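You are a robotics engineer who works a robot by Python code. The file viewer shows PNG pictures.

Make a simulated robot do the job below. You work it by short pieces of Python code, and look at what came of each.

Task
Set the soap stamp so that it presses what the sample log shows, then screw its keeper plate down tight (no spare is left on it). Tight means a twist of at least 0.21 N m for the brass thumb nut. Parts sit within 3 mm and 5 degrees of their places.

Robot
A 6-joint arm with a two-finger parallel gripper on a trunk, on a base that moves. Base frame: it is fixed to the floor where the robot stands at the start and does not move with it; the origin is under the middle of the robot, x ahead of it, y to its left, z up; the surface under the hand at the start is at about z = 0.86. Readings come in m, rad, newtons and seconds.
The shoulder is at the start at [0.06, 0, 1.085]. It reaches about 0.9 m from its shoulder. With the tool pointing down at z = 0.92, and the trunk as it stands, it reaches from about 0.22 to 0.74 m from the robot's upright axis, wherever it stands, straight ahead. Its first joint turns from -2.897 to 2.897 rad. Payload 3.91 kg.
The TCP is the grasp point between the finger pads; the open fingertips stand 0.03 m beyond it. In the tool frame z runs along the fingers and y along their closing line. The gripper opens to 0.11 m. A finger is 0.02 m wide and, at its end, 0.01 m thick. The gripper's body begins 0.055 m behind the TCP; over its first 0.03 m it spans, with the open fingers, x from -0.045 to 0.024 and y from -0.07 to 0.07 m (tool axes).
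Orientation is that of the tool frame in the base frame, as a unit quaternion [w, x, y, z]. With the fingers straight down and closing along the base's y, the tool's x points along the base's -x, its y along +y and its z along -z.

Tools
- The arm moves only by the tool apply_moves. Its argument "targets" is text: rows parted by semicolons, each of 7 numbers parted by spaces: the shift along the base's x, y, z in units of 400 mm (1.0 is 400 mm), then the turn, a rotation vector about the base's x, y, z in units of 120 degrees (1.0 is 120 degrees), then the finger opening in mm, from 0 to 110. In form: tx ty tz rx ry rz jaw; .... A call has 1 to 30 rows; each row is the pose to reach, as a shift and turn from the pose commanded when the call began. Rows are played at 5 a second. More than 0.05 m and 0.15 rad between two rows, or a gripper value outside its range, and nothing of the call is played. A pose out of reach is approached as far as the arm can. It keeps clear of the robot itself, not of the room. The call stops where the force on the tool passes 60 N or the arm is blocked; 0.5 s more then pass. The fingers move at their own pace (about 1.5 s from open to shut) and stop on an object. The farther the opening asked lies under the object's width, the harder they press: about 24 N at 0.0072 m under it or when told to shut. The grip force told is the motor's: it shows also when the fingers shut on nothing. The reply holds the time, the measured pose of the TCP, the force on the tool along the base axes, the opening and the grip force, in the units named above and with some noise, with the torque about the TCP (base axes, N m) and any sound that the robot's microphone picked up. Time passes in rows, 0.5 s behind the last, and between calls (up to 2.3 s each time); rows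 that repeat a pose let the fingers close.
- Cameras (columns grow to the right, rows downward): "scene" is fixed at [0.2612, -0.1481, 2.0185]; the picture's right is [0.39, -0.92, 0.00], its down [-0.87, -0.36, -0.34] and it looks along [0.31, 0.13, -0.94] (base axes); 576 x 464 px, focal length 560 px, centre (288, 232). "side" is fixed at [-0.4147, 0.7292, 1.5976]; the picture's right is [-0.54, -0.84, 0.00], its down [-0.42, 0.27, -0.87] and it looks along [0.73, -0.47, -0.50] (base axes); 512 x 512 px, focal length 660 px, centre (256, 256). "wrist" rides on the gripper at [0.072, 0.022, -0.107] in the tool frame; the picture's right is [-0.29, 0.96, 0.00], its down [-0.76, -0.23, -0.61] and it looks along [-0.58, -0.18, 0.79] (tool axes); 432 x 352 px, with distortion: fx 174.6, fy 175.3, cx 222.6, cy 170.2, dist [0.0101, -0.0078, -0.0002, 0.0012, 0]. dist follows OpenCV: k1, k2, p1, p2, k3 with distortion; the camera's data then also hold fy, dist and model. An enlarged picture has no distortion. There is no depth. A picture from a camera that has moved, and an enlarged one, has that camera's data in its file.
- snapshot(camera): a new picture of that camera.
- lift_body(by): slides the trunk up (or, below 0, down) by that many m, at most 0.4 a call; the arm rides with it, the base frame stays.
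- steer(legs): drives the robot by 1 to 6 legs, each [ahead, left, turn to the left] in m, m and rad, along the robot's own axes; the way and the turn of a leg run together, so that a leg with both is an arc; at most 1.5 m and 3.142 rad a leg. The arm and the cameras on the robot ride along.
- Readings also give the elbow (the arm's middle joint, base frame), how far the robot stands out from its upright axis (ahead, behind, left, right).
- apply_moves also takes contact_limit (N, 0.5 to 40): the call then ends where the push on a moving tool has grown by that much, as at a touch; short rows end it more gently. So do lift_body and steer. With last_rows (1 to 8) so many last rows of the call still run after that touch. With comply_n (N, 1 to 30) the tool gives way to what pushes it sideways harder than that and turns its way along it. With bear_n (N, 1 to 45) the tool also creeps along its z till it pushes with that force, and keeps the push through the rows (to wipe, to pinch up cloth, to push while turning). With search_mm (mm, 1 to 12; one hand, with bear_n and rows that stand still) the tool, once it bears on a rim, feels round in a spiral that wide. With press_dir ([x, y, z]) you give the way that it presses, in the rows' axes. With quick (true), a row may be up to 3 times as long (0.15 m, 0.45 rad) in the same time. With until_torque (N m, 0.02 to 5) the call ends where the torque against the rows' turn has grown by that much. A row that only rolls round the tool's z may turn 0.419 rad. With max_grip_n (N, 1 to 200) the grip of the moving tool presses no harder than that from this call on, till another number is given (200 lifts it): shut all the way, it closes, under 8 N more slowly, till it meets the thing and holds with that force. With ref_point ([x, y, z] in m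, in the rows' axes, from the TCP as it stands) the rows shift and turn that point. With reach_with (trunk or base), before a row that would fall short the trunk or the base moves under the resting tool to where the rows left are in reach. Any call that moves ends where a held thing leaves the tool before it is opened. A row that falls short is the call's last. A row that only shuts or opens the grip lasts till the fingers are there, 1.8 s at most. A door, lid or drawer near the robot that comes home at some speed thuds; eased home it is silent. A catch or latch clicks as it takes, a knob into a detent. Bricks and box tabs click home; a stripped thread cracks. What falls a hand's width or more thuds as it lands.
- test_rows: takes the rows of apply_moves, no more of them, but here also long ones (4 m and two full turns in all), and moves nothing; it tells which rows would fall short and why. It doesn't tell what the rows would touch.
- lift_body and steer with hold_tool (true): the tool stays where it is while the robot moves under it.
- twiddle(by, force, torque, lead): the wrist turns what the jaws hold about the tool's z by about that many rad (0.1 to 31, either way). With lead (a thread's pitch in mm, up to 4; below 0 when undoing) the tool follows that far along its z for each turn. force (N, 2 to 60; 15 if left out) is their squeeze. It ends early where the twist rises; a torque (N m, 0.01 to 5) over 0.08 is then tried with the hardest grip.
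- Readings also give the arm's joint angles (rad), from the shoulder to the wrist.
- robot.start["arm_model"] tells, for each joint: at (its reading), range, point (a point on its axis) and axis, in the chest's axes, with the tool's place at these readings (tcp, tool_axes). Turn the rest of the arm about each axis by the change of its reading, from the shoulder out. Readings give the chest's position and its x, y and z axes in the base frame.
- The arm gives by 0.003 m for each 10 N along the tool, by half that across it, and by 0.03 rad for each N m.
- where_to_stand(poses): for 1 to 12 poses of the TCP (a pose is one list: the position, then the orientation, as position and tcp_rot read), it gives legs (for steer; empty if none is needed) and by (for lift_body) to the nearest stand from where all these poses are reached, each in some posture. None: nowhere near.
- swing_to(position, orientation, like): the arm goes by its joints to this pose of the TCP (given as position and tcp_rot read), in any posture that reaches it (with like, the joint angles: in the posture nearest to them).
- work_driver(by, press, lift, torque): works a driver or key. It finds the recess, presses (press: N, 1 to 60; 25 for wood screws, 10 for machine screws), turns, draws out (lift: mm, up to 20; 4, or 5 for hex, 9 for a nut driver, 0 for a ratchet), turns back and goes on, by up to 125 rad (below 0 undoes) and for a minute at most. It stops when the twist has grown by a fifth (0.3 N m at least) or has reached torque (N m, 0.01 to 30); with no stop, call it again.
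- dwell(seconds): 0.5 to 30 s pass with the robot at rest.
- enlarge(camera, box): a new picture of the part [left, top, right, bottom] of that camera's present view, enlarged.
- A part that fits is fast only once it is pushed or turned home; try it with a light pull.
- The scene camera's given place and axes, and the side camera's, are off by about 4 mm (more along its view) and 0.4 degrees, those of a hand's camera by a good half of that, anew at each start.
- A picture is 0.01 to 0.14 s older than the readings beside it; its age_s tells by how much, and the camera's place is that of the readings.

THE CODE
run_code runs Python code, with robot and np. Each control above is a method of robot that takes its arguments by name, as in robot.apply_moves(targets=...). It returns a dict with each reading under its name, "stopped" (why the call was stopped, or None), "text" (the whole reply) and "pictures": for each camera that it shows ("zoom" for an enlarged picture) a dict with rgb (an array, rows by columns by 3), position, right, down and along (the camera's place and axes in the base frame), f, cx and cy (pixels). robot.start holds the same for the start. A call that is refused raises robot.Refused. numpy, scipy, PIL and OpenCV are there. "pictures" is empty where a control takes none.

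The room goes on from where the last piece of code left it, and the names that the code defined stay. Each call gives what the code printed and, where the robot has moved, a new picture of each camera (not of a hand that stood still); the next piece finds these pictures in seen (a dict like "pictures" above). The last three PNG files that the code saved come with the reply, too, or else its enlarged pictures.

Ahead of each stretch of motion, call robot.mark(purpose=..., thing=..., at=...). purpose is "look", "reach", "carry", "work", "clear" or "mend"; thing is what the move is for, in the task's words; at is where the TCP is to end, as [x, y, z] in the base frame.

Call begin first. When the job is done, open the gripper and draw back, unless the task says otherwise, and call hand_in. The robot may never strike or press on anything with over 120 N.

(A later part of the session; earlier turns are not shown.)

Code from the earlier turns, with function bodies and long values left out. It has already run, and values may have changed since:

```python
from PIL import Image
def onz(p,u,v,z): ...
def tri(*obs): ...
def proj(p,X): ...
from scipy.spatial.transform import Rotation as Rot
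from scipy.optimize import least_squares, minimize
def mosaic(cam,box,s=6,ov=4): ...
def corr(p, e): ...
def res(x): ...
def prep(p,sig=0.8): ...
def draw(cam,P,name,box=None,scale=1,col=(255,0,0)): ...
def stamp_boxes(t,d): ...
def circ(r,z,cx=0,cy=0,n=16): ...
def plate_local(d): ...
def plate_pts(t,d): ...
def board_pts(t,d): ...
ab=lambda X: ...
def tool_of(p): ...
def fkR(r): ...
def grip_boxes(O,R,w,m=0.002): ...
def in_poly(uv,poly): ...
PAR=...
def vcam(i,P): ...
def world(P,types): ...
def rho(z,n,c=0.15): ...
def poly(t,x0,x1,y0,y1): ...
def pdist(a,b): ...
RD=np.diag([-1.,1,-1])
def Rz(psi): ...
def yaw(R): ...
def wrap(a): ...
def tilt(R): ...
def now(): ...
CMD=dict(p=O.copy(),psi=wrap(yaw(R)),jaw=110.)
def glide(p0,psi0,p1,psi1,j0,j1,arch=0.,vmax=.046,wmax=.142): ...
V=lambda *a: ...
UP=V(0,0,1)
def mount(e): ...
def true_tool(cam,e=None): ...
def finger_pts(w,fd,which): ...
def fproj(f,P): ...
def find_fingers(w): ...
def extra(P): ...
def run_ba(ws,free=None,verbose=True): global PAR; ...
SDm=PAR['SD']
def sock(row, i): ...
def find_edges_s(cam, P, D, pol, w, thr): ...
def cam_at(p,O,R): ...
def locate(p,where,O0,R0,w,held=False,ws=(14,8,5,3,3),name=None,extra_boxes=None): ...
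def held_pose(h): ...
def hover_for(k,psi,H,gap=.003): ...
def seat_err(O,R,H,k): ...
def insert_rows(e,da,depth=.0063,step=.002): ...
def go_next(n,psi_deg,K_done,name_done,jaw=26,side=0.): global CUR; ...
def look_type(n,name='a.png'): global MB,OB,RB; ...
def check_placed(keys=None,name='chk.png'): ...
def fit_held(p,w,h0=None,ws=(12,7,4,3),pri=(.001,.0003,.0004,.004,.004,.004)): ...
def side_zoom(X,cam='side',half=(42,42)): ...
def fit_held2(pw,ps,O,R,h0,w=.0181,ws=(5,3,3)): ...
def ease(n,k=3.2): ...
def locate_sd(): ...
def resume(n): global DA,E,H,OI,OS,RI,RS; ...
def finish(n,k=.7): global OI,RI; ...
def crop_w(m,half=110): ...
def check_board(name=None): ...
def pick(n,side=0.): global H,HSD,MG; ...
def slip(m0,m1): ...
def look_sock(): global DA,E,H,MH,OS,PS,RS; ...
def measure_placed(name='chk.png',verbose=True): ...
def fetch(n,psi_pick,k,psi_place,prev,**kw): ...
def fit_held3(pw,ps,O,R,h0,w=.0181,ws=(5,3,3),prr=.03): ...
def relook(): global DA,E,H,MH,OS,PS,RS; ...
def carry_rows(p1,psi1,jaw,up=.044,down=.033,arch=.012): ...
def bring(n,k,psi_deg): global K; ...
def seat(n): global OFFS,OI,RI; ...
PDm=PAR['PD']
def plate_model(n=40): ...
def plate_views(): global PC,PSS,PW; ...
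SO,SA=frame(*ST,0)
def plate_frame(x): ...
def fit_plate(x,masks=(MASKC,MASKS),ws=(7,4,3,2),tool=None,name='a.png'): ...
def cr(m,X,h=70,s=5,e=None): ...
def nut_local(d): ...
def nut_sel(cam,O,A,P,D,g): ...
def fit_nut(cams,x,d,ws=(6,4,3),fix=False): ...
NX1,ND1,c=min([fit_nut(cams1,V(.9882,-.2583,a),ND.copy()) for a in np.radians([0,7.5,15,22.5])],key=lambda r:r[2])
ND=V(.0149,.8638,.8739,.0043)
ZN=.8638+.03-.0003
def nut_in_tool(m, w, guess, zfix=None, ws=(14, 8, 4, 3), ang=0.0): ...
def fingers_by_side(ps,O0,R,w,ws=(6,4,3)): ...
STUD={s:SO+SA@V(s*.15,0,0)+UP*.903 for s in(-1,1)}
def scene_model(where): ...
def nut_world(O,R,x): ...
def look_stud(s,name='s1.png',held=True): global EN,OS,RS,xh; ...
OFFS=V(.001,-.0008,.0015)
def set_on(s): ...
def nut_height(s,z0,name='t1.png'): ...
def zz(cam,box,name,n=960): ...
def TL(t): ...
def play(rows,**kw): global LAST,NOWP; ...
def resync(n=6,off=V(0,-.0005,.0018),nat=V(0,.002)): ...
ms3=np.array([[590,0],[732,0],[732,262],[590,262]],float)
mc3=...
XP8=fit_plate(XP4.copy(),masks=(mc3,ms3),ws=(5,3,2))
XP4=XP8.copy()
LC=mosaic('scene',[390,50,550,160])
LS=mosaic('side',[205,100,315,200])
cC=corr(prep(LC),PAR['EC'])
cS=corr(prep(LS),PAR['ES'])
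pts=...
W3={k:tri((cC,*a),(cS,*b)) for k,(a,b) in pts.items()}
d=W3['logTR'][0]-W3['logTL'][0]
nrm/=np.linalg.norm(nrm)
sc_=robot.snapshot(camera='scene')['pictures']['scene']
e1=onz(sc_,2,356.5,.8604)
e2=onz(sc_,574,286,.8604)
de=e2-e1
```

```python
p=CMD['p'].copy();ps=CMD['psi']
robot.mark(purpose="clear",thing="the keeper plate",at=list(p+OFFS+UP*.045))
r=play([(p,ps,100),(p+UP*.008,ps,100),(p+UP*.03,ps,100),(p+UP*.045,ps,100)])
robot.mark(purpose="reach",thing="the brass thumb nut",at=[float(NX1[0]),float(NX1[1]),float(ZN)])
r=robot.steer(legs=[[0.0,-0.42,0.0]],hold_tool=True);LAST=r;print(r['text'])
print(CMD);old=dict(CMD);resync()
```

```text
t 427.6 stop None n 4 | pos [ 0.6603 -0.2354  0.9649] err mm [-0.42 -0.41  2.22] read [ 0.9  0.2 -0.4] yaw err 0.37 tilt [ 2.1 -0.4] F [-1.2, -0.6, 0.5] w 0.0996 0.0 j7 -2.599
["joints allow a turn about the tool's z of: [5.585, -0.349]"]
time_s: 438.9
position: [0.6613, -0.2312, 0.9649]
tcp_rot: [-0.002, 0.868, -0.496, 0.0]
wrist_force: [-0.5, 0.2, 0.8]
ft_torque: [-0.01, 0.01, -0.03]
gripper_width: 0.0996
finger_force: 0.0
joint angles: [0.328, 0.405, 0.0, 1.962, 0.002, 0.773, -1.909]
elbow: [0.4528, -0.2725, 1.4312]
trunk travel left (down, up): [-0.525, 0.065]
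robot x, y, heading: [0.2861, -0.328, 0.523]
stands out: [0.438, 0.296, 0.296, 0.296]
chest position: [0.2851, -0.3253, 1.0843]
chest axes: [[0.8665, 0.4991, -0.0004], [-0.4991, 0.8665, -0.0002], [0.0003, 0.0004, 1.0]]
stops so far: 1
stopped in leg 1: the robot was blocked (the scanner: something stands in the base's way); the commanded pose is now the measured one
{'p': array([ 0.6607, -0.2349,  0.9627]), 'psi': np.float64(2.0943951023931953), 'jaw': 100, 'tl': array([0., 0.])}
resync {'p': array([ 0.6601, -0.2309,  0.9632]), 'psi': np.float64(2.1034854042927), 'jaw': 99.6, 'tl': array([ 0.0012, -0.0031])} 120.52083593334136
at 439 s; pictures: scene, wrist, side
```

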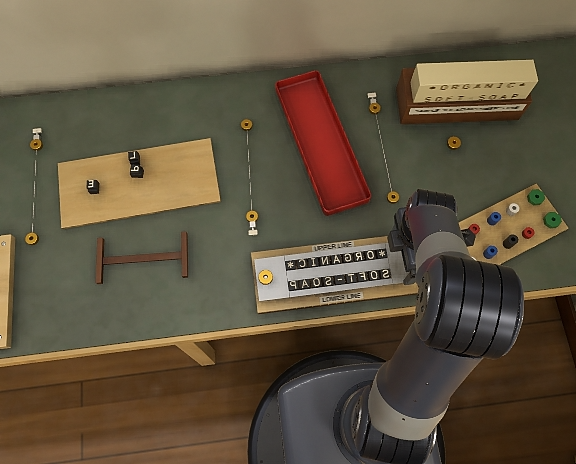

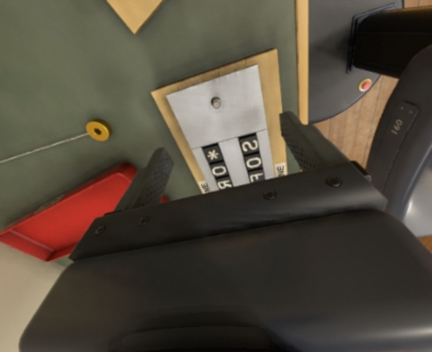

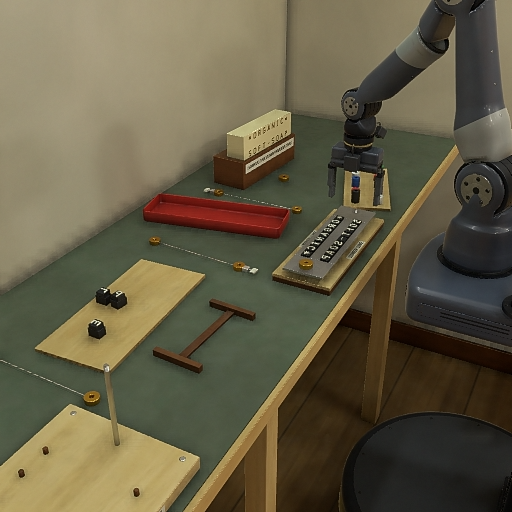

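```python
def rows_txt(rows):return '; '.join("%.6f %.6f %.6f 0 0 %.6f %.2f"%(*((p-CMD['p'])/.4),(a-CMD['psi'])/np.radians(120),j) for p,a,j in rows)
CMD['tl']=V(.001,-.001)
p0=CMD['p'].copy();ps1=np.radians(40.2);Hn=V(NX1[0],NX1[1],.919)-V(.001,0,.001)
rows=glide(p0,CMD['psi'],Hn+UP*.012,ps1,100,42,arch=.02,vmax=.04)
rows=rows[:-1]+[(Hn+UP*.008,ps1,42),(Hn+UP*.002,ps1,42),(Hn,ps1,42)]
def clear_log(p,a):
    R=Rz(a);C=[V(x,y,z) for x,y,z in[(.024,.07,-.055),(.024,-.07,-.055),(-.024,.07,-.055),(-.024,-.07,-.055),(-.045,.025,-.055),(-.045,-.025,-.055),(.1,.045,-.09),(.1,0,-.09)]]
    return min(.0668-((p+R@c)-V(*NX1[:2],0))@nrm for c in C)
for p,a,j in rows:print(np.round(p,4),round(np.degrees(a)),j,'log gap %.3f'%clear_log(p,a))
t=robot.test_rows(targets=rows_txt(rows+[(Hn-UP*.027,ps1,42)]));print(t['text'])
if 'every row is in reach' in t['text']:
    robot.mark(purpose="reach",thing="the brass thumb nut",at=[float(NX1[0]),float(NX1[1]),float(ZN)])
    r=play(rows)
    MN=prep(mosaic('wrist',[160,70,296,185]),1.2)
    x1,im=nut_in_tool(MN,LAST['gripper_width'],V(0,0,NOWP[0][2]-ND[2]),ws=(20,12,6,4,3));Image.fromarray(im).save('t1.png')
    zz('side',[240,90,340,200],'v1.png',800)
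```

```text
[ 0.6723 -0.2319  0.9695] 118 42 log gap 0.270
[ 0.6967 -0.2339  0.9721] 112 42 log gap 0.249
[ 0.7273 -0.2365  0.9725] 104 42 log gap 0.220
[ 0.7579 -0.239   0.9716] 96 42 log gap 0.193
[ 0.7885 -0.2415  0.9697] 89 42 log gap 0.167
[ 0.819  -0.2441  0.967 ] 81 42 log gap 0.142
[ 0.8496 -0.2466  0.9637] 74 42 log gap 0.119
[ 0.8802 -0.2491  0.9596] 66 42 log gap 0.097
[ 0.9107 -0.2517  0.9547] 59 42 log gap 0.075
[ 0.9413 -0.2542  0.9485] 51 42 log gap 0.055
[ 0.9661 -0.2562  0.9419] 45 42 log gap 0.035
[ 0.9814 -0.2575  0.9358] 42 42 log gap 0.022
[ 0.9872 -0.258   0.926 ] 40 42 log gap 0.018
[ 0.9872 -0.258   0.92  ] 40 42 log gap 0.018
[ 0.9872 -0.258   0.918 ] 40 42 log gap 0.018
every row is in reach
t 442.5 stop None n 15 | pos [ 0.9875 -0.26    0.9206] err mm [ 0.38 -1.97  2.63] read [ 0.3  1.  -1. ] yaw err 0.16 tilt [ 2.  -2.4] F [0.2, -0.8, 0.3] w 0.0419 0.1 j7 -0.648
["joints allow a turn about the tool's z of: [3.665, -2.269]", 'stops so far: 1']
 nut top in tool mm [ 0.83  1.15 44.7 ] turn 0.0 pts 72 med 0.09
at 443 s; pictures: scene, wrist, side, t1.png, v1.png
```

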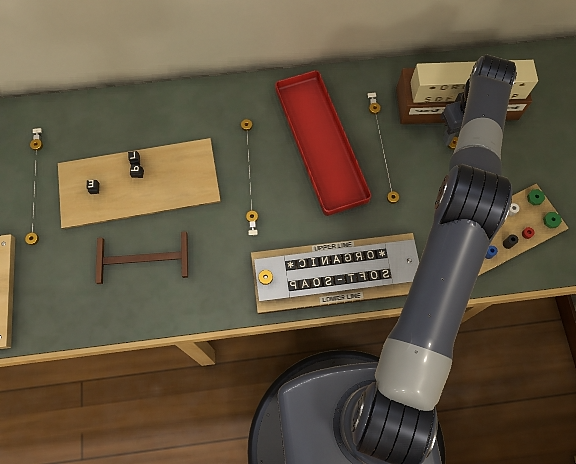

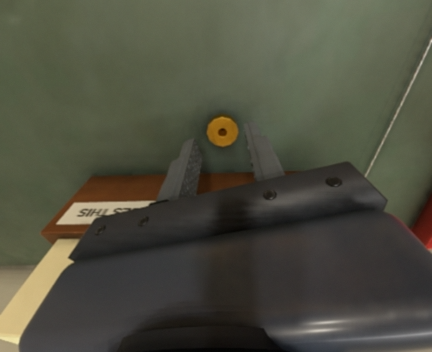

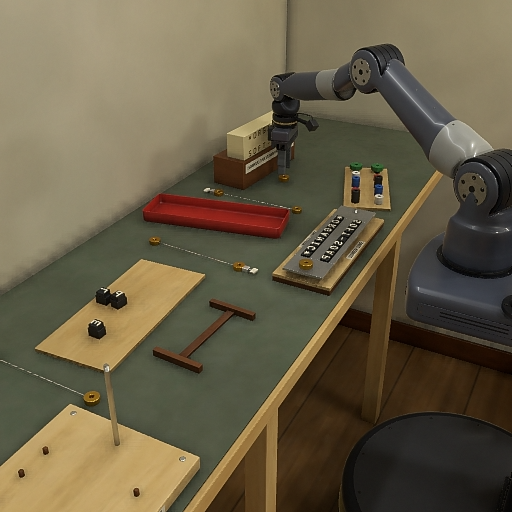

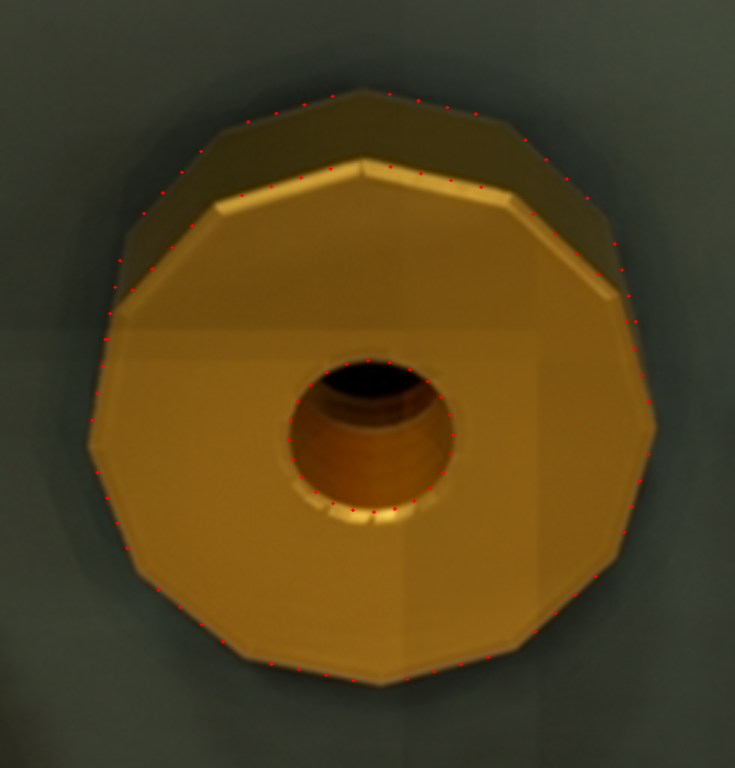

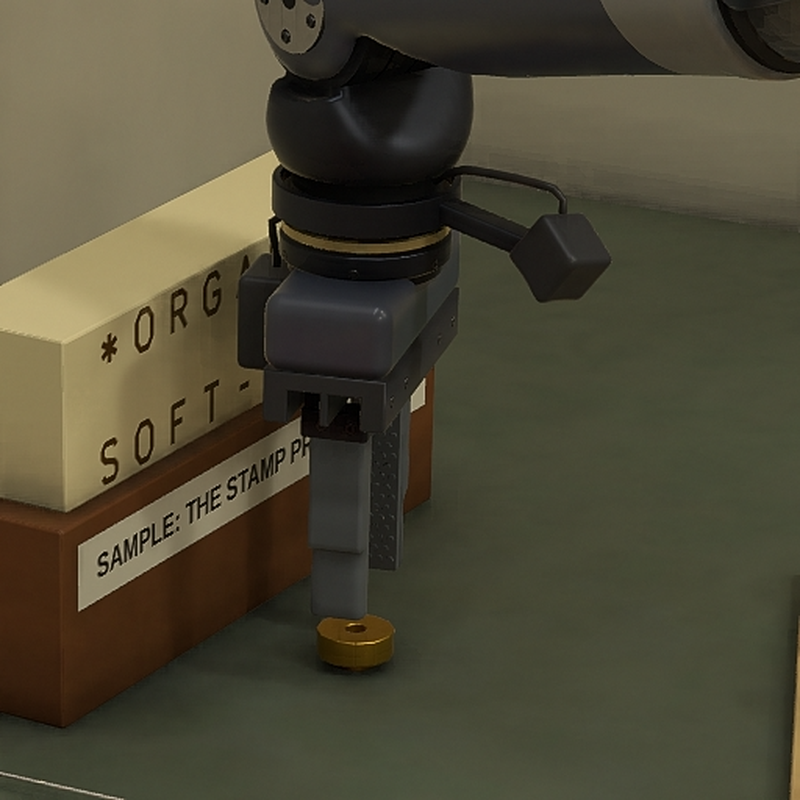

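```python
ps=CMD['psi'];dxy=Rz(ps)@V(x1[0]+.0002,x1[1],0);p0=CMD['p'].copy();dz=x1[2]-.0198
g=p0+dxy-UP*dz;print(g)
r=play([(p0+dxy-UP*.009,ps,42),(g+UP*.005,ps,40),(g,ps,38),(g,ps,15)])
MN=prep(mosaic('wrist',[160,70,296,185]),1.2)
xn,im=nut_in_tool(MN,LAST['gripper_width'],V(0,0,.020),ws=(14,8,4,3));Image.fromarray(im).save('t1.png')
```

```text
[ 0.9856 -0.2578  0.8931]
t 443.9 stop None n 4 | pos [ 0.9858 -0.2582  0.8946] err mm [ 0.14 -0.38  1.49] read [ 1.2 -0.3 -0.7] yaw err 0.23 tilt [2.2 2.6] F [0.5, -0.3, 0.4] w 0.0281 24.0 j7 -0.648
["joints allow a turn about the tool's z of: [3.665, -2.269]", 'stops so far: 1']
 nut top in tool mm [-0.61  0.23 20.01] turn 0.5 pts 56 med 0.06
at 444 s; pictures: scene, wrist, side, t1.png
```

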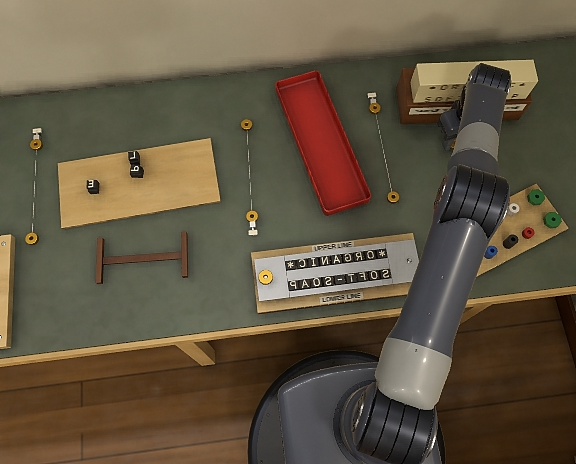

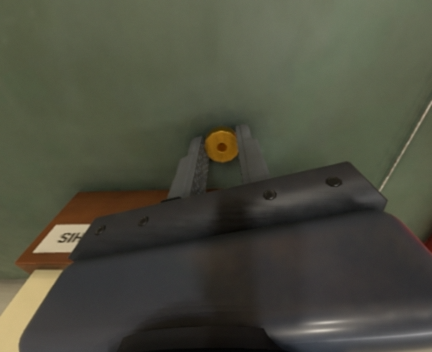

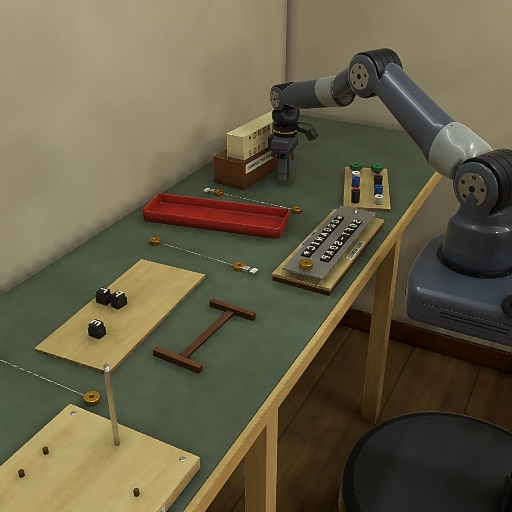

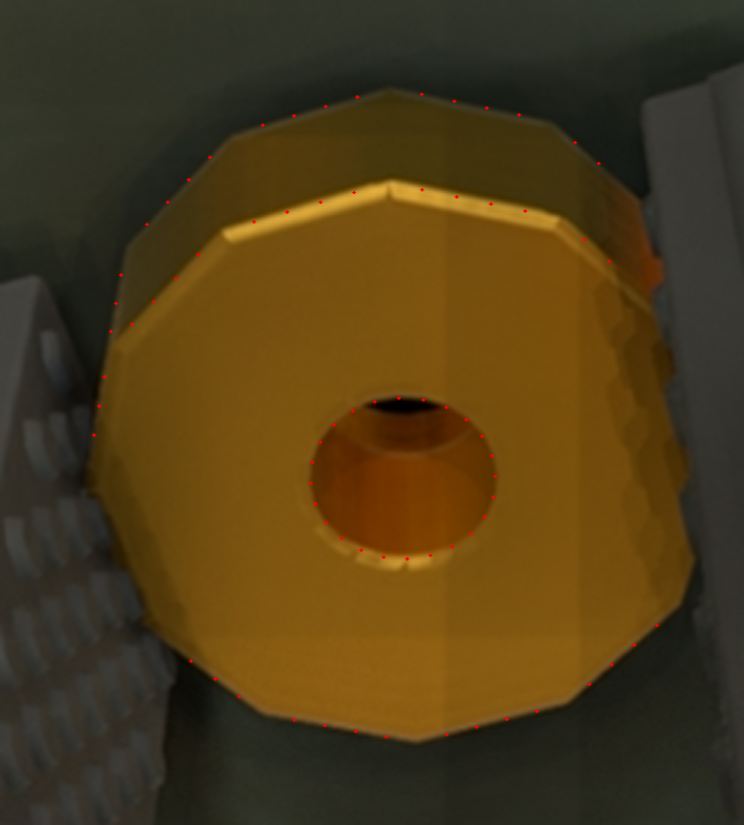

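```python
p0=CMD['p'].copy();ps0=CMD['psi'];ps1=np.radians(120)
Hs=V(*STUD[1][:2],.9415)-OFFS;back=-nrm
a=p0+UP*.02+back*.006
rows=[(p0+UP*.006,ps0,15),(a,ps0,15)]+glide(a,ps0,Hs+UP*.008,ps1,15,15,arch=.028,vmax=.04)[:-1]+[(Hs+UP*.004,ps1,15),(Hs,ps1,15)]
for p,a_,j in rows:print(np.round(p,4),round(np.degrees(a_)),j,'log gap %.3f'%clear_log(p,a_))
robot.mark(purpose="carry",thing="the brass thumb nut",at=list(Hs+OFFS-UP*.008))
r=play(rows)
look_stud(1)
```

```text
[ 0.9856 -0.2578  0.8991] 40 15 log gap 0.019
[ 0.9802 -0.2603  0.9131] 40 15 log gap 0.025
[ 0.9686 -0.2599  0.925 ] 43 15 log gap 0.035
[ 0.9454 -0.2592  0.9347] 49 15 log gap 0.055
[ 0.9164 -0.2582  0.9429] 57 15 log gap 0.075
[ 0.8874 -0.2572  0.9492] 64 15 log gap 0.095
[ 0.8583 -0.2562  0.9541] 72 15 log gap 0.116
[ 0.8293 -0.2552  0.958 ] 79 15 log gap 0.139
[ 0.8003 -0.2542  0.961 ] 86 15 log gap 0.162
[ 0.7713 -0.2533  0.9629] 94 15 log gap 0.187
[ 0.7423 -0.2523  0.9635] 101 15 log gap 0.213
[ 0.7133 -0.2513  0.9625] 109 15 log gap 0.240
[ 0.6897 -0.2505  0.9595] 115 15 log gap 0.263
[ 0.6752 -0.25    0.9547] 119 15 log gap 0.275
[ 0.6697 -0.2498  0.944 ] 120 15 log gap 0.279
[ 0.6697 -0.2498  0.94  ] 120 15 log gap 0.279
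t 447.5 stop None n 16 | pos [ 0.6708 -0.2491  0.9424] err mm [1.02 0.66 2.45] read [ 0.2 -1.8 -0.9] yaw err -0.06 tilt [5.6 2.1] F [0.4, 0.2, -1.1] w 0.028 24.3 j7 -1.969
["joints allow a turn about the tool's z of: [4.887, -1.047]", 'stops so far: 1']
 locate: pts 212/218 med 0.46 px O [ 0.6707 -0.2488  0.9423] O-cmd [0.93 1.01 2.28] yaw-cmd -0.02 tilt [5.2 1.7] sd [0.26 0.19 0.29 3.25 3.21 1.58]
 nut top in tool mm [-0.72  0.23 20.21] turn 0.3 pts 51 med 0.52
 nut bottom from stud top, stamp axes mm [-2.5   0.65  5.57]
at 447 s; pictures: scene, wrist, side, s1.png
```

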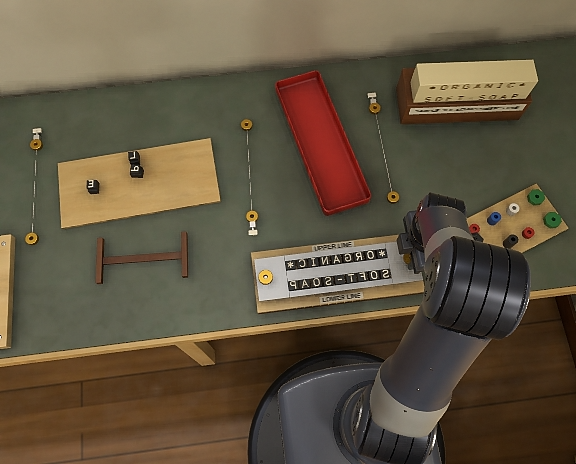

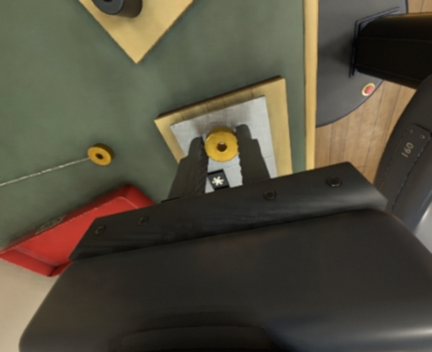

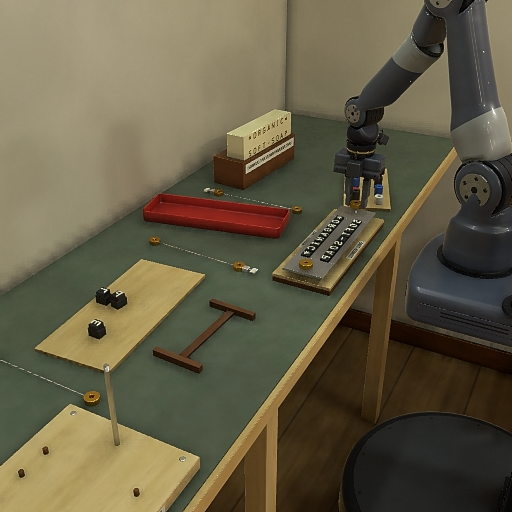

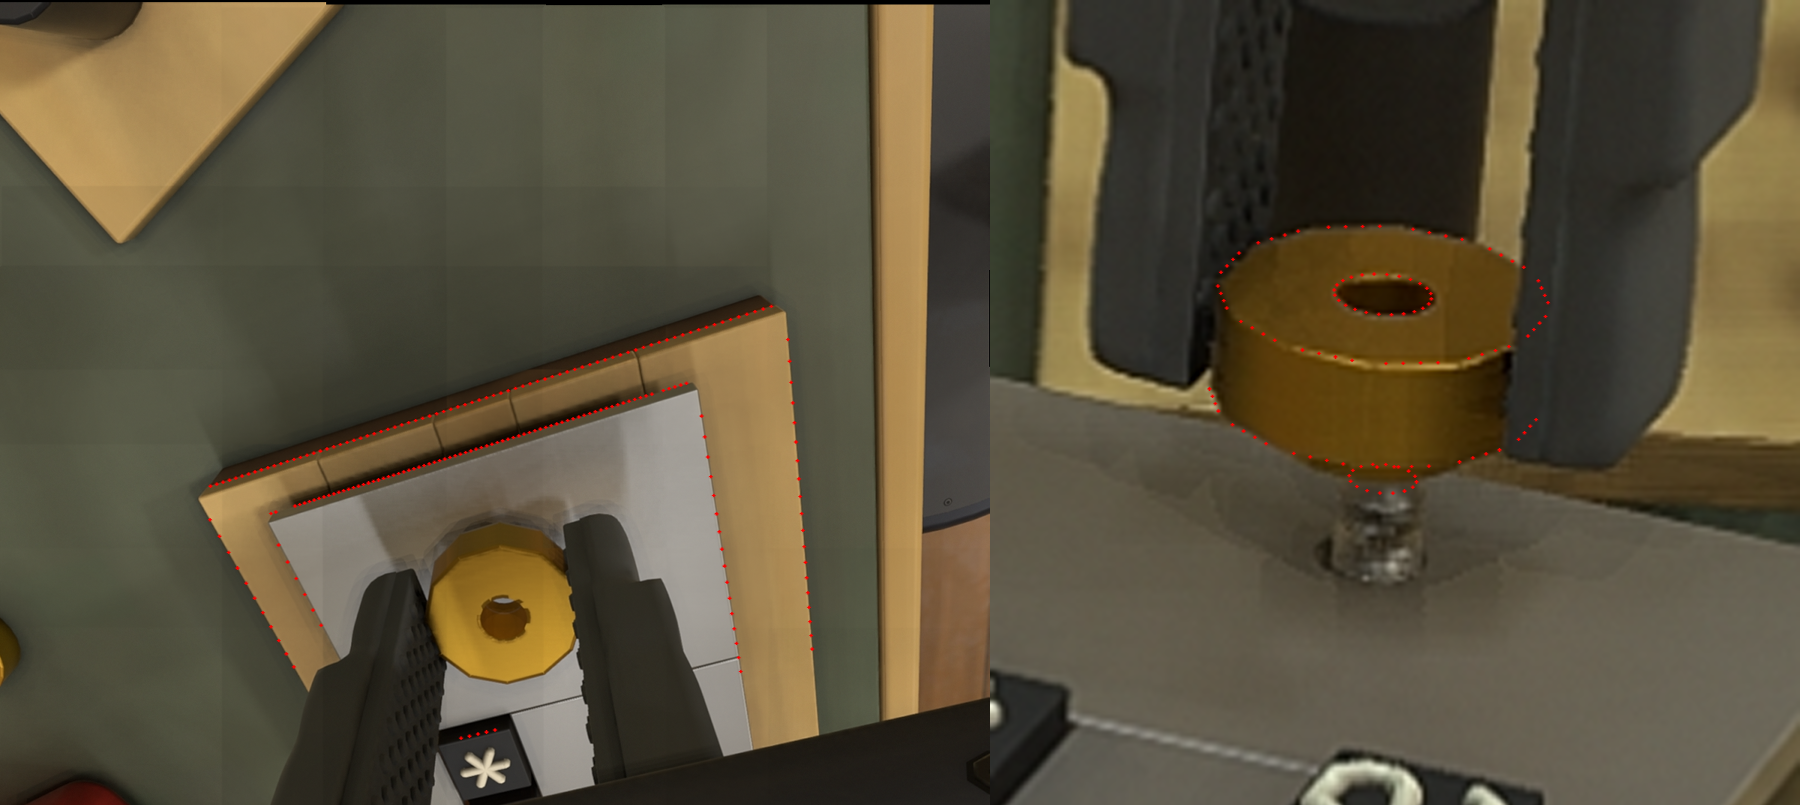

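```python
plate_views()
mcA=np.array([[870,0],[1116,0],[1116,546],[870,546]],float);msA=np.array([[440,0],[640,0],[640,190],[440,190]],float)
XP9=fit_plate(XP4.copy(),masks=(mcA,msA),ws=(4,3,2));XP4=XP9.copy()
m=prep(mosaic('wrist',[130,50,310,200]),1.2);w=LAST['gripper_width']
eb=lambda O,R:[(O,R,(-.019,-.019,.015),(.019,.019,.036))]
for d0 in [V(0,0,0),SA@V(-.002,0,0),SA@V(.002,0,0)]:
    OS,RS,Pv=locate(m,'final',CMD['p']+OFFS+d0,Rz(CMD['psi']),w,ws=(7,5,3,3),extra_boxes=eb)
    xh,a=nut_in_tool(m,w,xn[:3],zfix=.0003,ws=(6,4,3),ang=xn[3]);print(np.round(SA.T@(nut_world(OS,RS,xh)-STUD[1])*1000,2))
draw(cam_at(m,OS,RS),Pv,'t1.png',box=[0,0,1080,900],scale=1.2)
zz('scene',[390,240,430,280],'v1.png',720)
```

```text
plate in stamp axes: mm [  0.62   0.09 894.85] mrad [ 0.08 -1.9   3.45] pts [422, 457] med 0.38
  hole -1 [  0.63  -0.42 890.56]
  hole 1 [  0.62   0.61 891.13]
 locate: pts 216/217 med 0.27 px O [ 0.6713 -0.2502  0.9425] O-cmd [ 1.56 -0.36  2.52] yaw-cmd -0.07 tilt [ 3.1 -0.2] sd [0.31 0.22 0.33 3.16 3.47 1.49]
 nut top in tool mm [-0.7   0.2  20.19] turn 0.8 pts 52 med 0.39
[-0.89  0.56  5.83]
 locate: pts 211/218 med 0.26 px O [ 0.6704 -0.2487  0.9423] O-cmd [0.7  1.11 2.35] yaw-cmd -0.05 tilt [ 3.  -0.6] sd [0.31 0.22 0.31 3.14 3.5  1.48]
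 nut top in tool mm [-0.7   0.2  20.19] turn 0.8 pts 52 med 0.39
[-2.59  0.56  5.66]
 locate: pts 76/237 med 0.20 px O [ 0.6734 -0.2539  0.9424] O-cmd [ 3.67 -4.06  2.41] yaw-cmd 0.02 tilt [ 0.6 -2.2] sd [0.36 0.38 0.35 3.88 3.79 3.4 ]
 nut top in tool mm [-0.7   0.2  20.19] turn 0.8 pts 52 med 0.39
[3.48 0.56 5.72]
at 447 s; pictures: b.png, t1.png, v1.png
```

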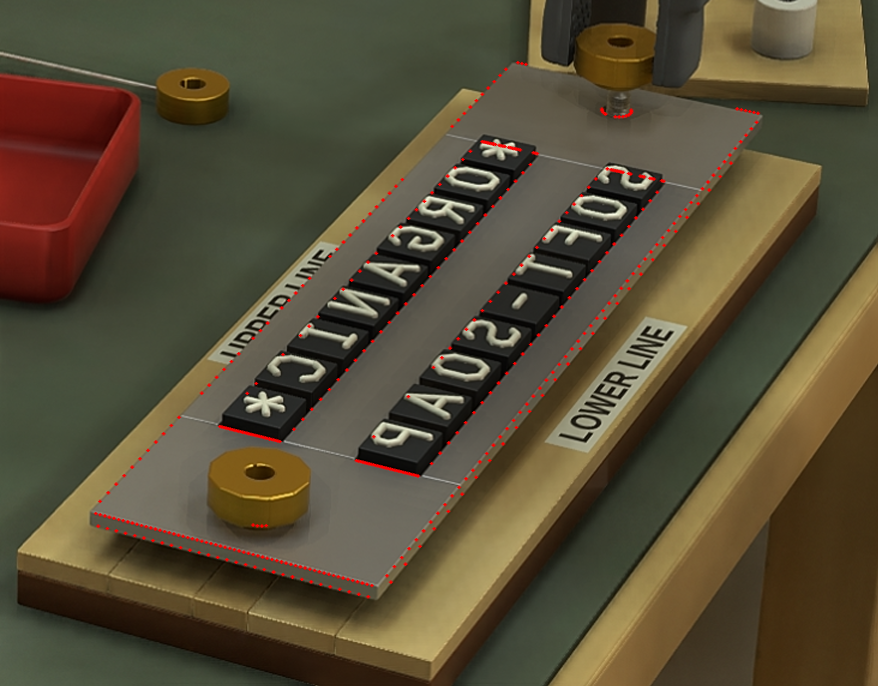

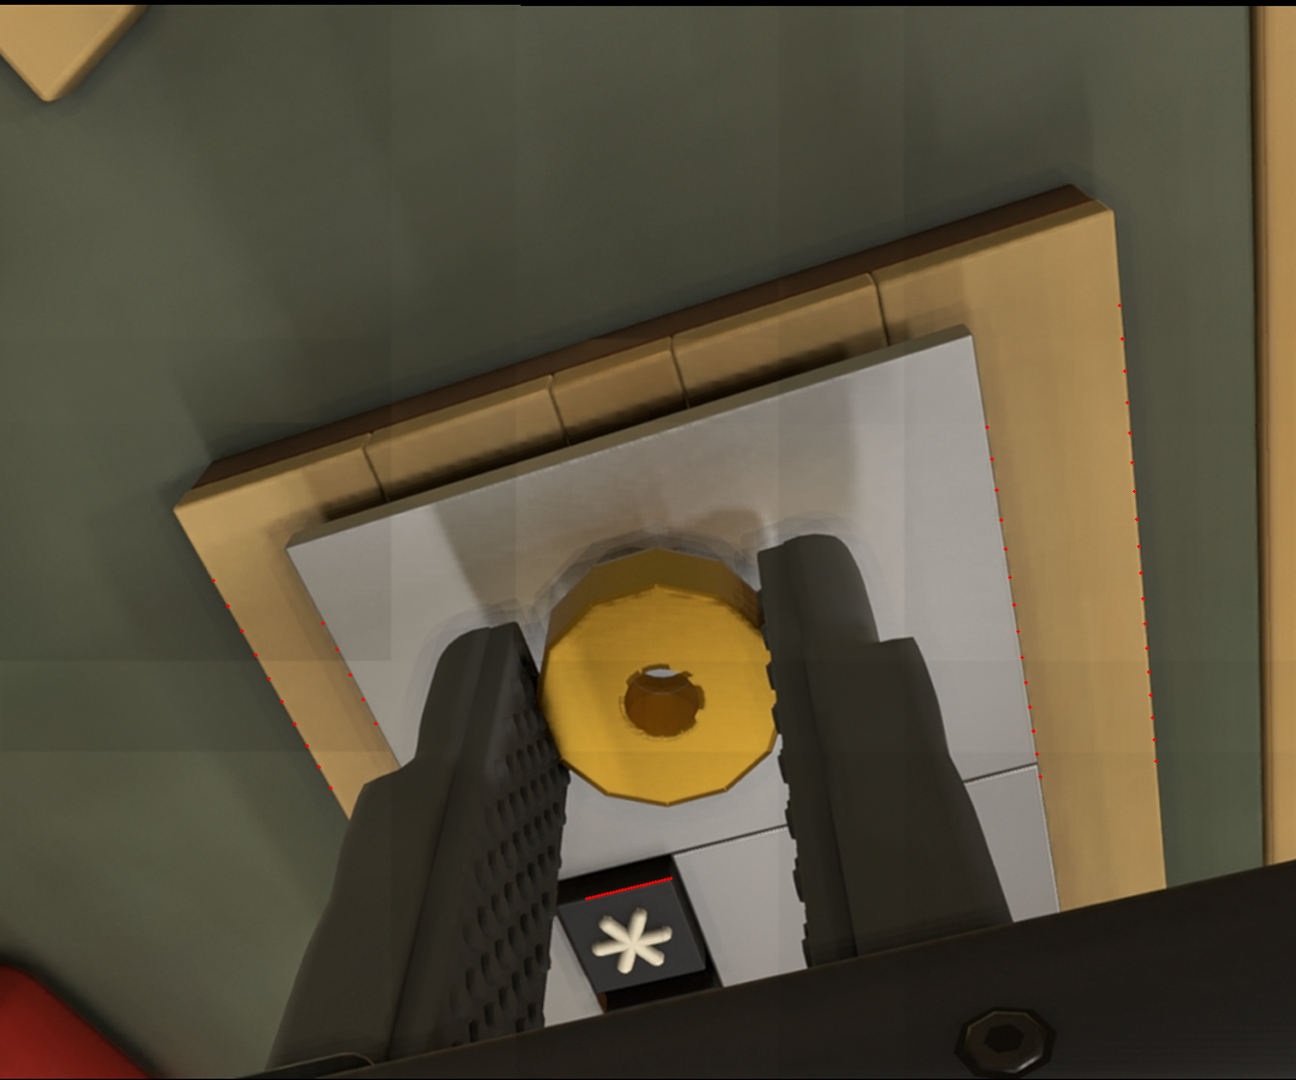

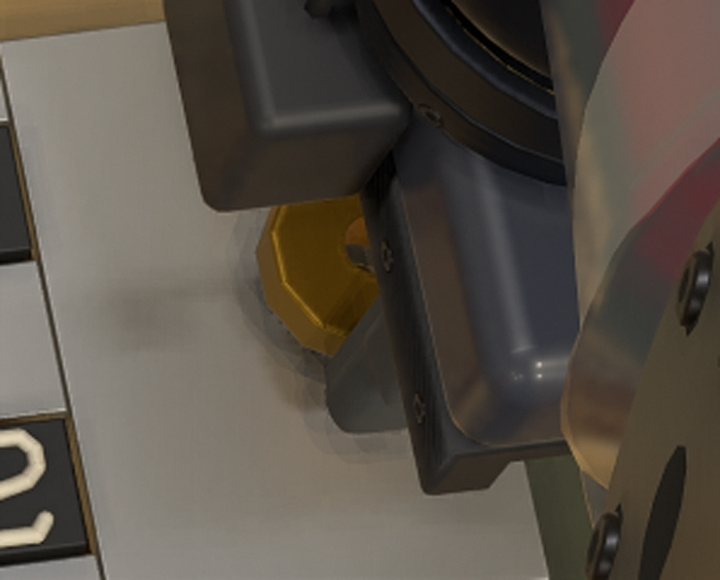

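```python
O,A=plate_frame(XP4);L,W=PDm[:2]
P3=np.array([O+A@V(L/2,W/2,0),O+A@V(L/2,-W/2,0),O+A@V(PDm[3]/2,-W/2,0),SO+SA@V(SDm[0]/2,SDm[1]/2,SDm[2]),SO+SA@V(SDm[0]/2,-SDm[1]/2,SDm[2])])
U=(np.array([(287,548),(972,335),(1037,764),(175,512),(1113,211)])+.5)/1.2-.5
O0=CMD['p']+OFFS;R0=NOWP[1];pose=lambda x:(O0+x[:3],Rot.from_rotvec(x[3:]).as_matrix()@R0)
s=least_squares(lambda x:np.r_[(proj(cam_at(m,*pose(x)),P3)-U).ravel(),x[3:]/.003],np.zeros(6),x_scale=1e-3);print(np.round(s.fun,1))
Oc,Rc=pose(s.x);print('corners',np.round(SA.T@(nut_world(Oc,Rc,xh)-STUD[1])*1000,2))
OS,RS,Pv=locate(m,'final',Oc,Rc,w,ws=(3,2,2),extra_boxes=eb);EN=nut_world(OS,RS,xh)-STUD[1];print('edges',np.round(SA.T@EN*1000,2))
P,D,g=nut_local(ND-V(0,ND[2],ND[2],0));An=RS@Rot.from_rotvec([0,0,-xh[3]]).as_matrix()@RD
ims=[]
for camx,bx in [(corr(prep(mosaic('scene',[394,245,424,275])),PAR['EC']),[0,0,180,180]),(corr(side_zoom(STUD[1]+UP*.008),PAR['ES']),[165,165,345,345])]:
    X,sil,inn=nut_sel(camx,OS+RS@xh[:3],An,P,D,g);ims.append(draw(camx,X[sil|inn],None,box=bx,scale=4.5))
Image.fromarray(np.hstack([i[:800,:800] for i in ims])).save('t2.png');draw(cam_at(m,OS,RS),Pv,'t1.png',box=[0,0,1080,900],scale=1)
```

```text
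[-0.6  1.4  0.9  1.   1.3 -0.7 -0.  -2.  -1.4 -0.  -0.4 -0.6 -0.1]
corners [-0.5   0.66  6.21]
 locate: pts 216/217 med 0.28 px O [ 0.6713 -0.2503  0.9426] O-cmd [ 1.53 -0.53  2.56] yaw-cmd -0.10 tilt [ 5.9 -0.3] sd [0.31 0.22 0.37 3.16 3.41 1.5 ]
edges [-0.84  0.5   5.88]
at 447 s; pictures: t2.png, t1.png
```

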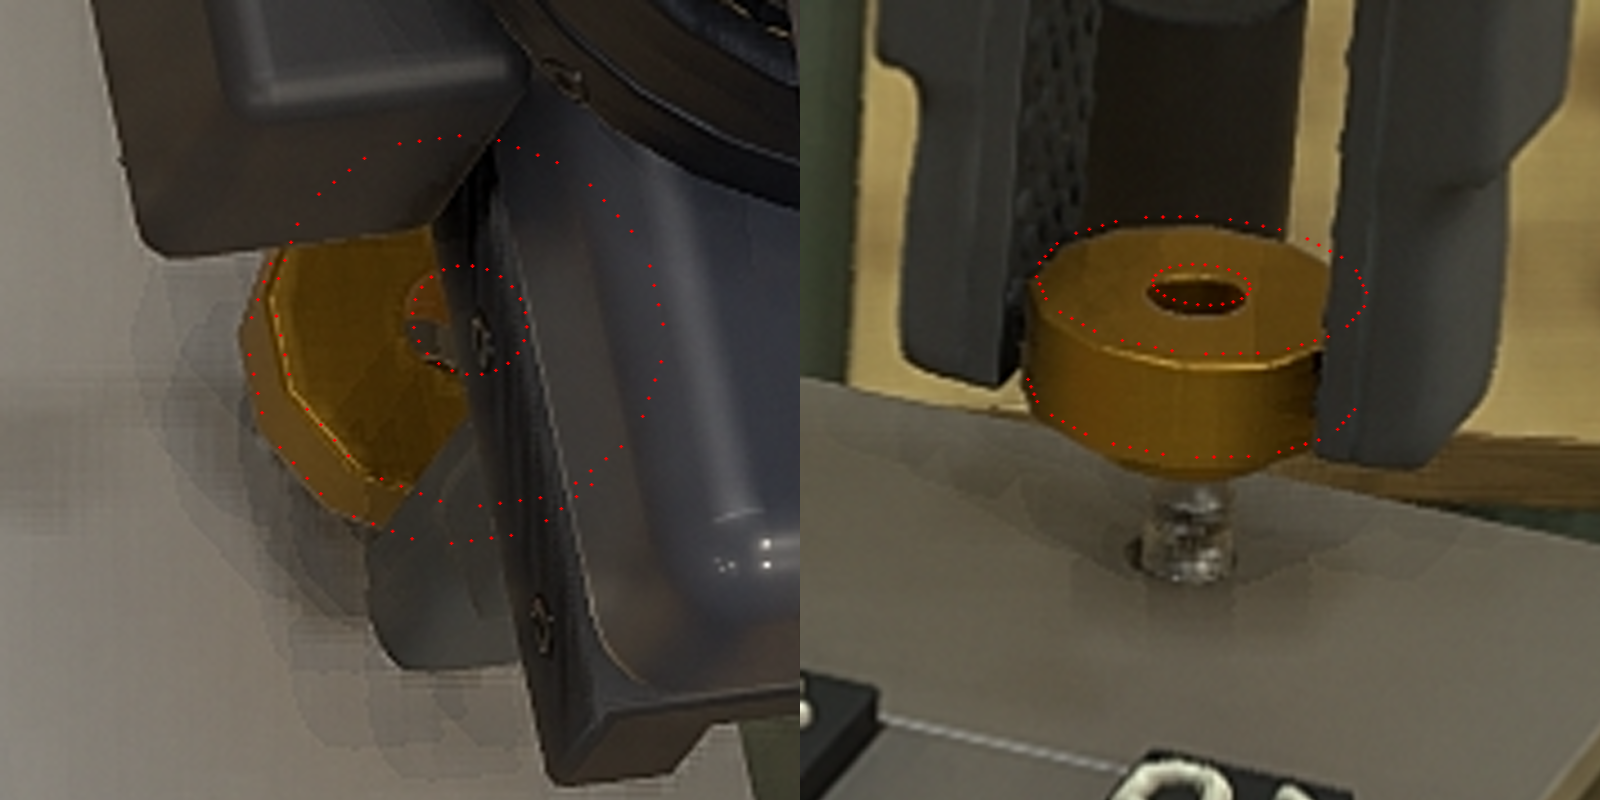

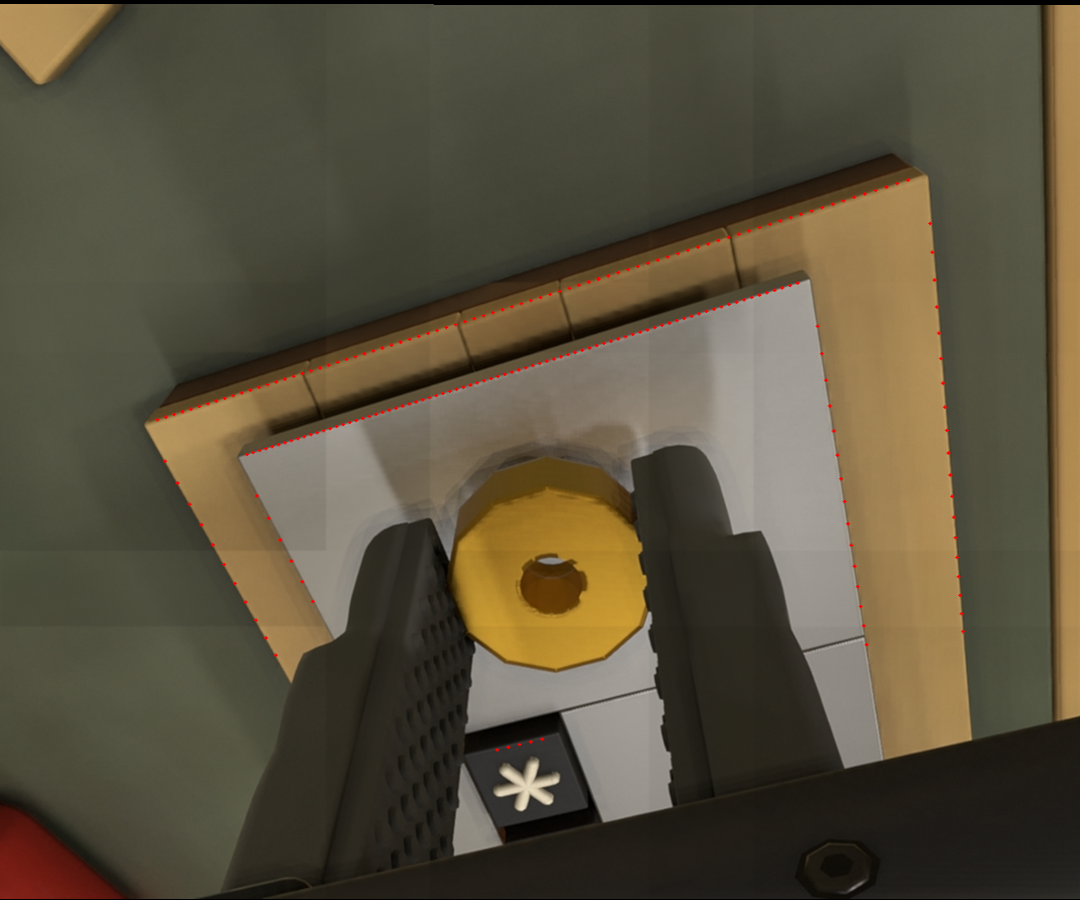

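```python
dE=SA@V(-.00135,.0005,.0053)-EN;OS=OS+dE;EN=EN+dE
r=set_on(1)
zr=nut_height(1,.912)
```

```text
t 449.4 stop stopped in row 7: the force on the tool changed by as much as was asked; the commanded pose now lies on the row's line, as far along as the tool got n 7 | pos [ 0.6694 -0.2521  0.9343] err mm [-0.41 -1.43  3.82] read [ 0.9  1.3 -0. ] yaw err -0.05 tilt [3.9 2. ] F [2.1, -0.1, -2.6] w 0.0272 24.0 j7 -1.97
["joints allow a turn about the tool's z of: [4.887, -1.047]", 'stops so far: 1', "stopped in row 7: the force on the tool changed by as much as was asked; the commanded pose now lies on the row's line, as far along as the tool got"]
 nut top z 0.9140  gap to plate 5.65 mm  score 31.9 n 59
at 449 s; pictures: scene, wrist, side, t1.png
```

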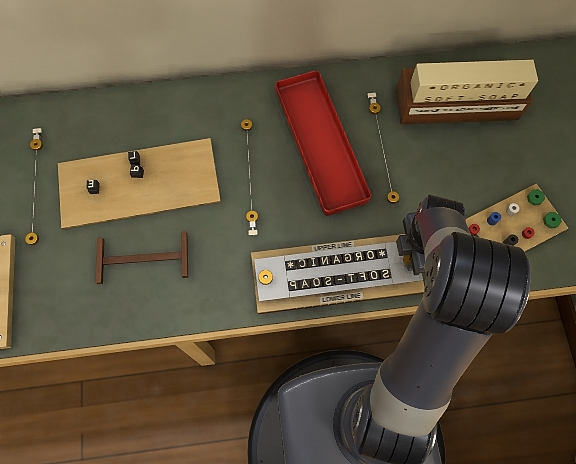

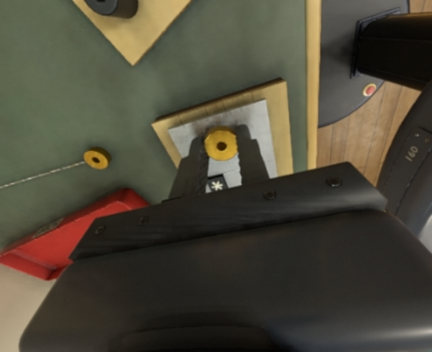

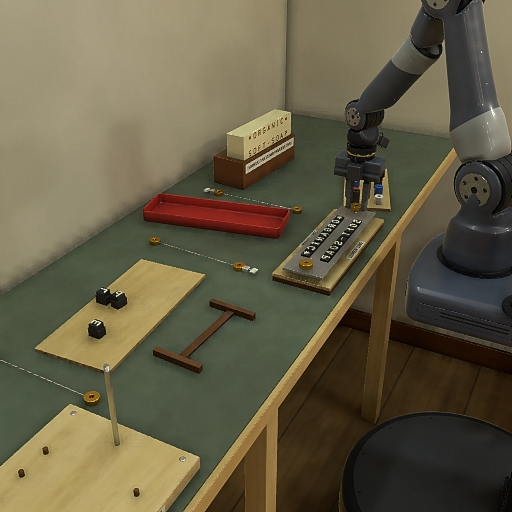

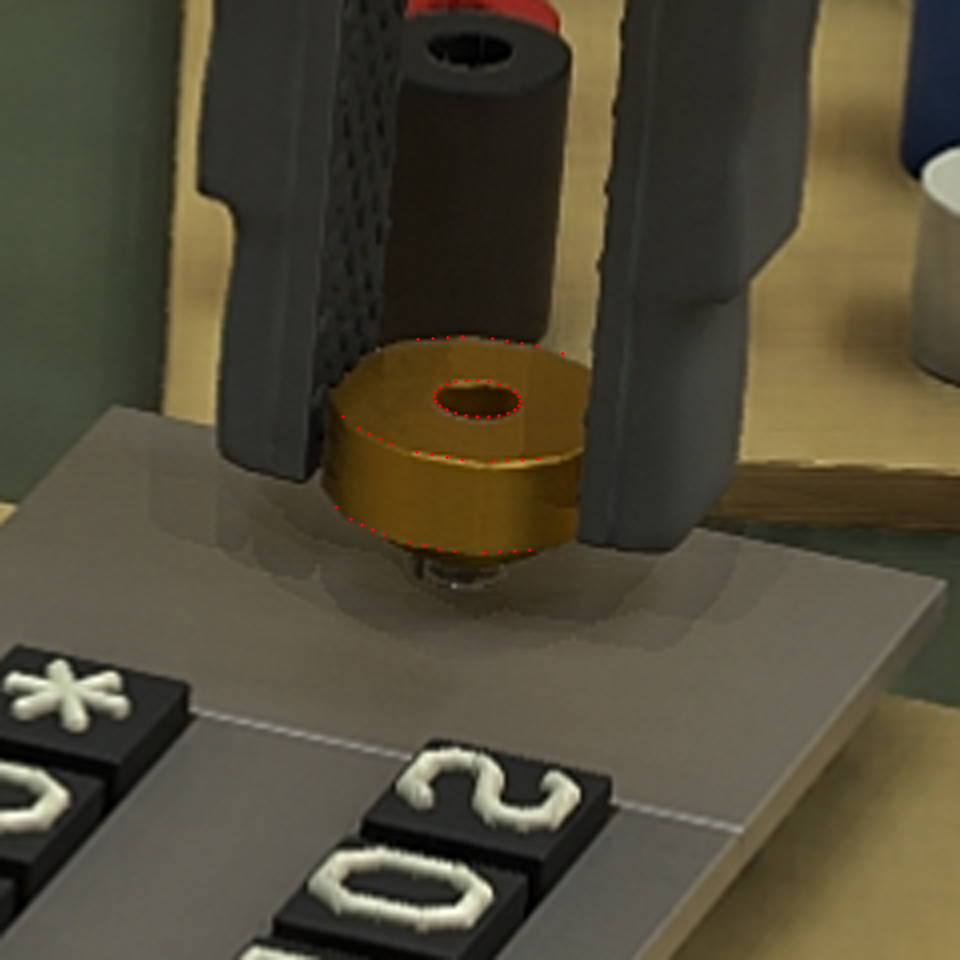

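```python
robot.mark(purpose="work",thing="the brass thumb nut",at=[float(STUD[1][0]),float(STUD[1][1]),.9287])
r=robot.twiddle(by=31,force=15,lead=1.25,torque=0.3);LAST=r;print(r['text'])
zr=nut_height(1,.9085);Image.open('t1.png').save('t2.png')
plate_views()
XPa=fit_plate(XP4.copy(),masks=(mcA,msA),ws=(4,3,2))
```

```text
time_s: 507.8
position: [0.6703, -0.2517, 0.9304]
tcp_rot: [-0.002, 0.942, 0.335, -0.001]
wrist_force: [-1.0, -0.4, 0.1]
mean force: [-0.19, -0.13, -0.47]
ft_torque: [-0.01, 0.03, -0.01]
gripper_width: 0.0423
finger_force: 0.2
joint angles: [0.391, 0.506, 0.0, 1.965, 0.005, 0.672, 2.587]
elbow: [0.4863, -0.2751, 1.4168]
trunk travel left (down, up): [-0.525, 0.065]
robot x, y, heading: [0.2861, -0.328, 0.523]
stands out: [0.473, 0.296, 0.296, 0.296]
chest position: [0.286, -0.325, 1.0846]
chest axes: [[0.8665, 0.4991, -0.0005], [-0.4991, 0.8665, -0.0001], [0.0003, 0.0004, 1.0]]
stops so far: 1
fingers rolled: 20.246
strokes: 7
 nut top z 0.9099  gap to plate 1.55 mm  score 35.0 n 16
 plate in stamp axes: mm [  0.62   0.07 894.88] mrad [ 0.16 -2.12  3.3 ] pts [425, 440] med 0.37
  hole -1 [  0.62  -0.42 890.56]
  hole 1 [  0.62   0.57 891.2 ]
at 508 s; pictures: scene, wrist, side, t2.png, a.png, b.png
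```

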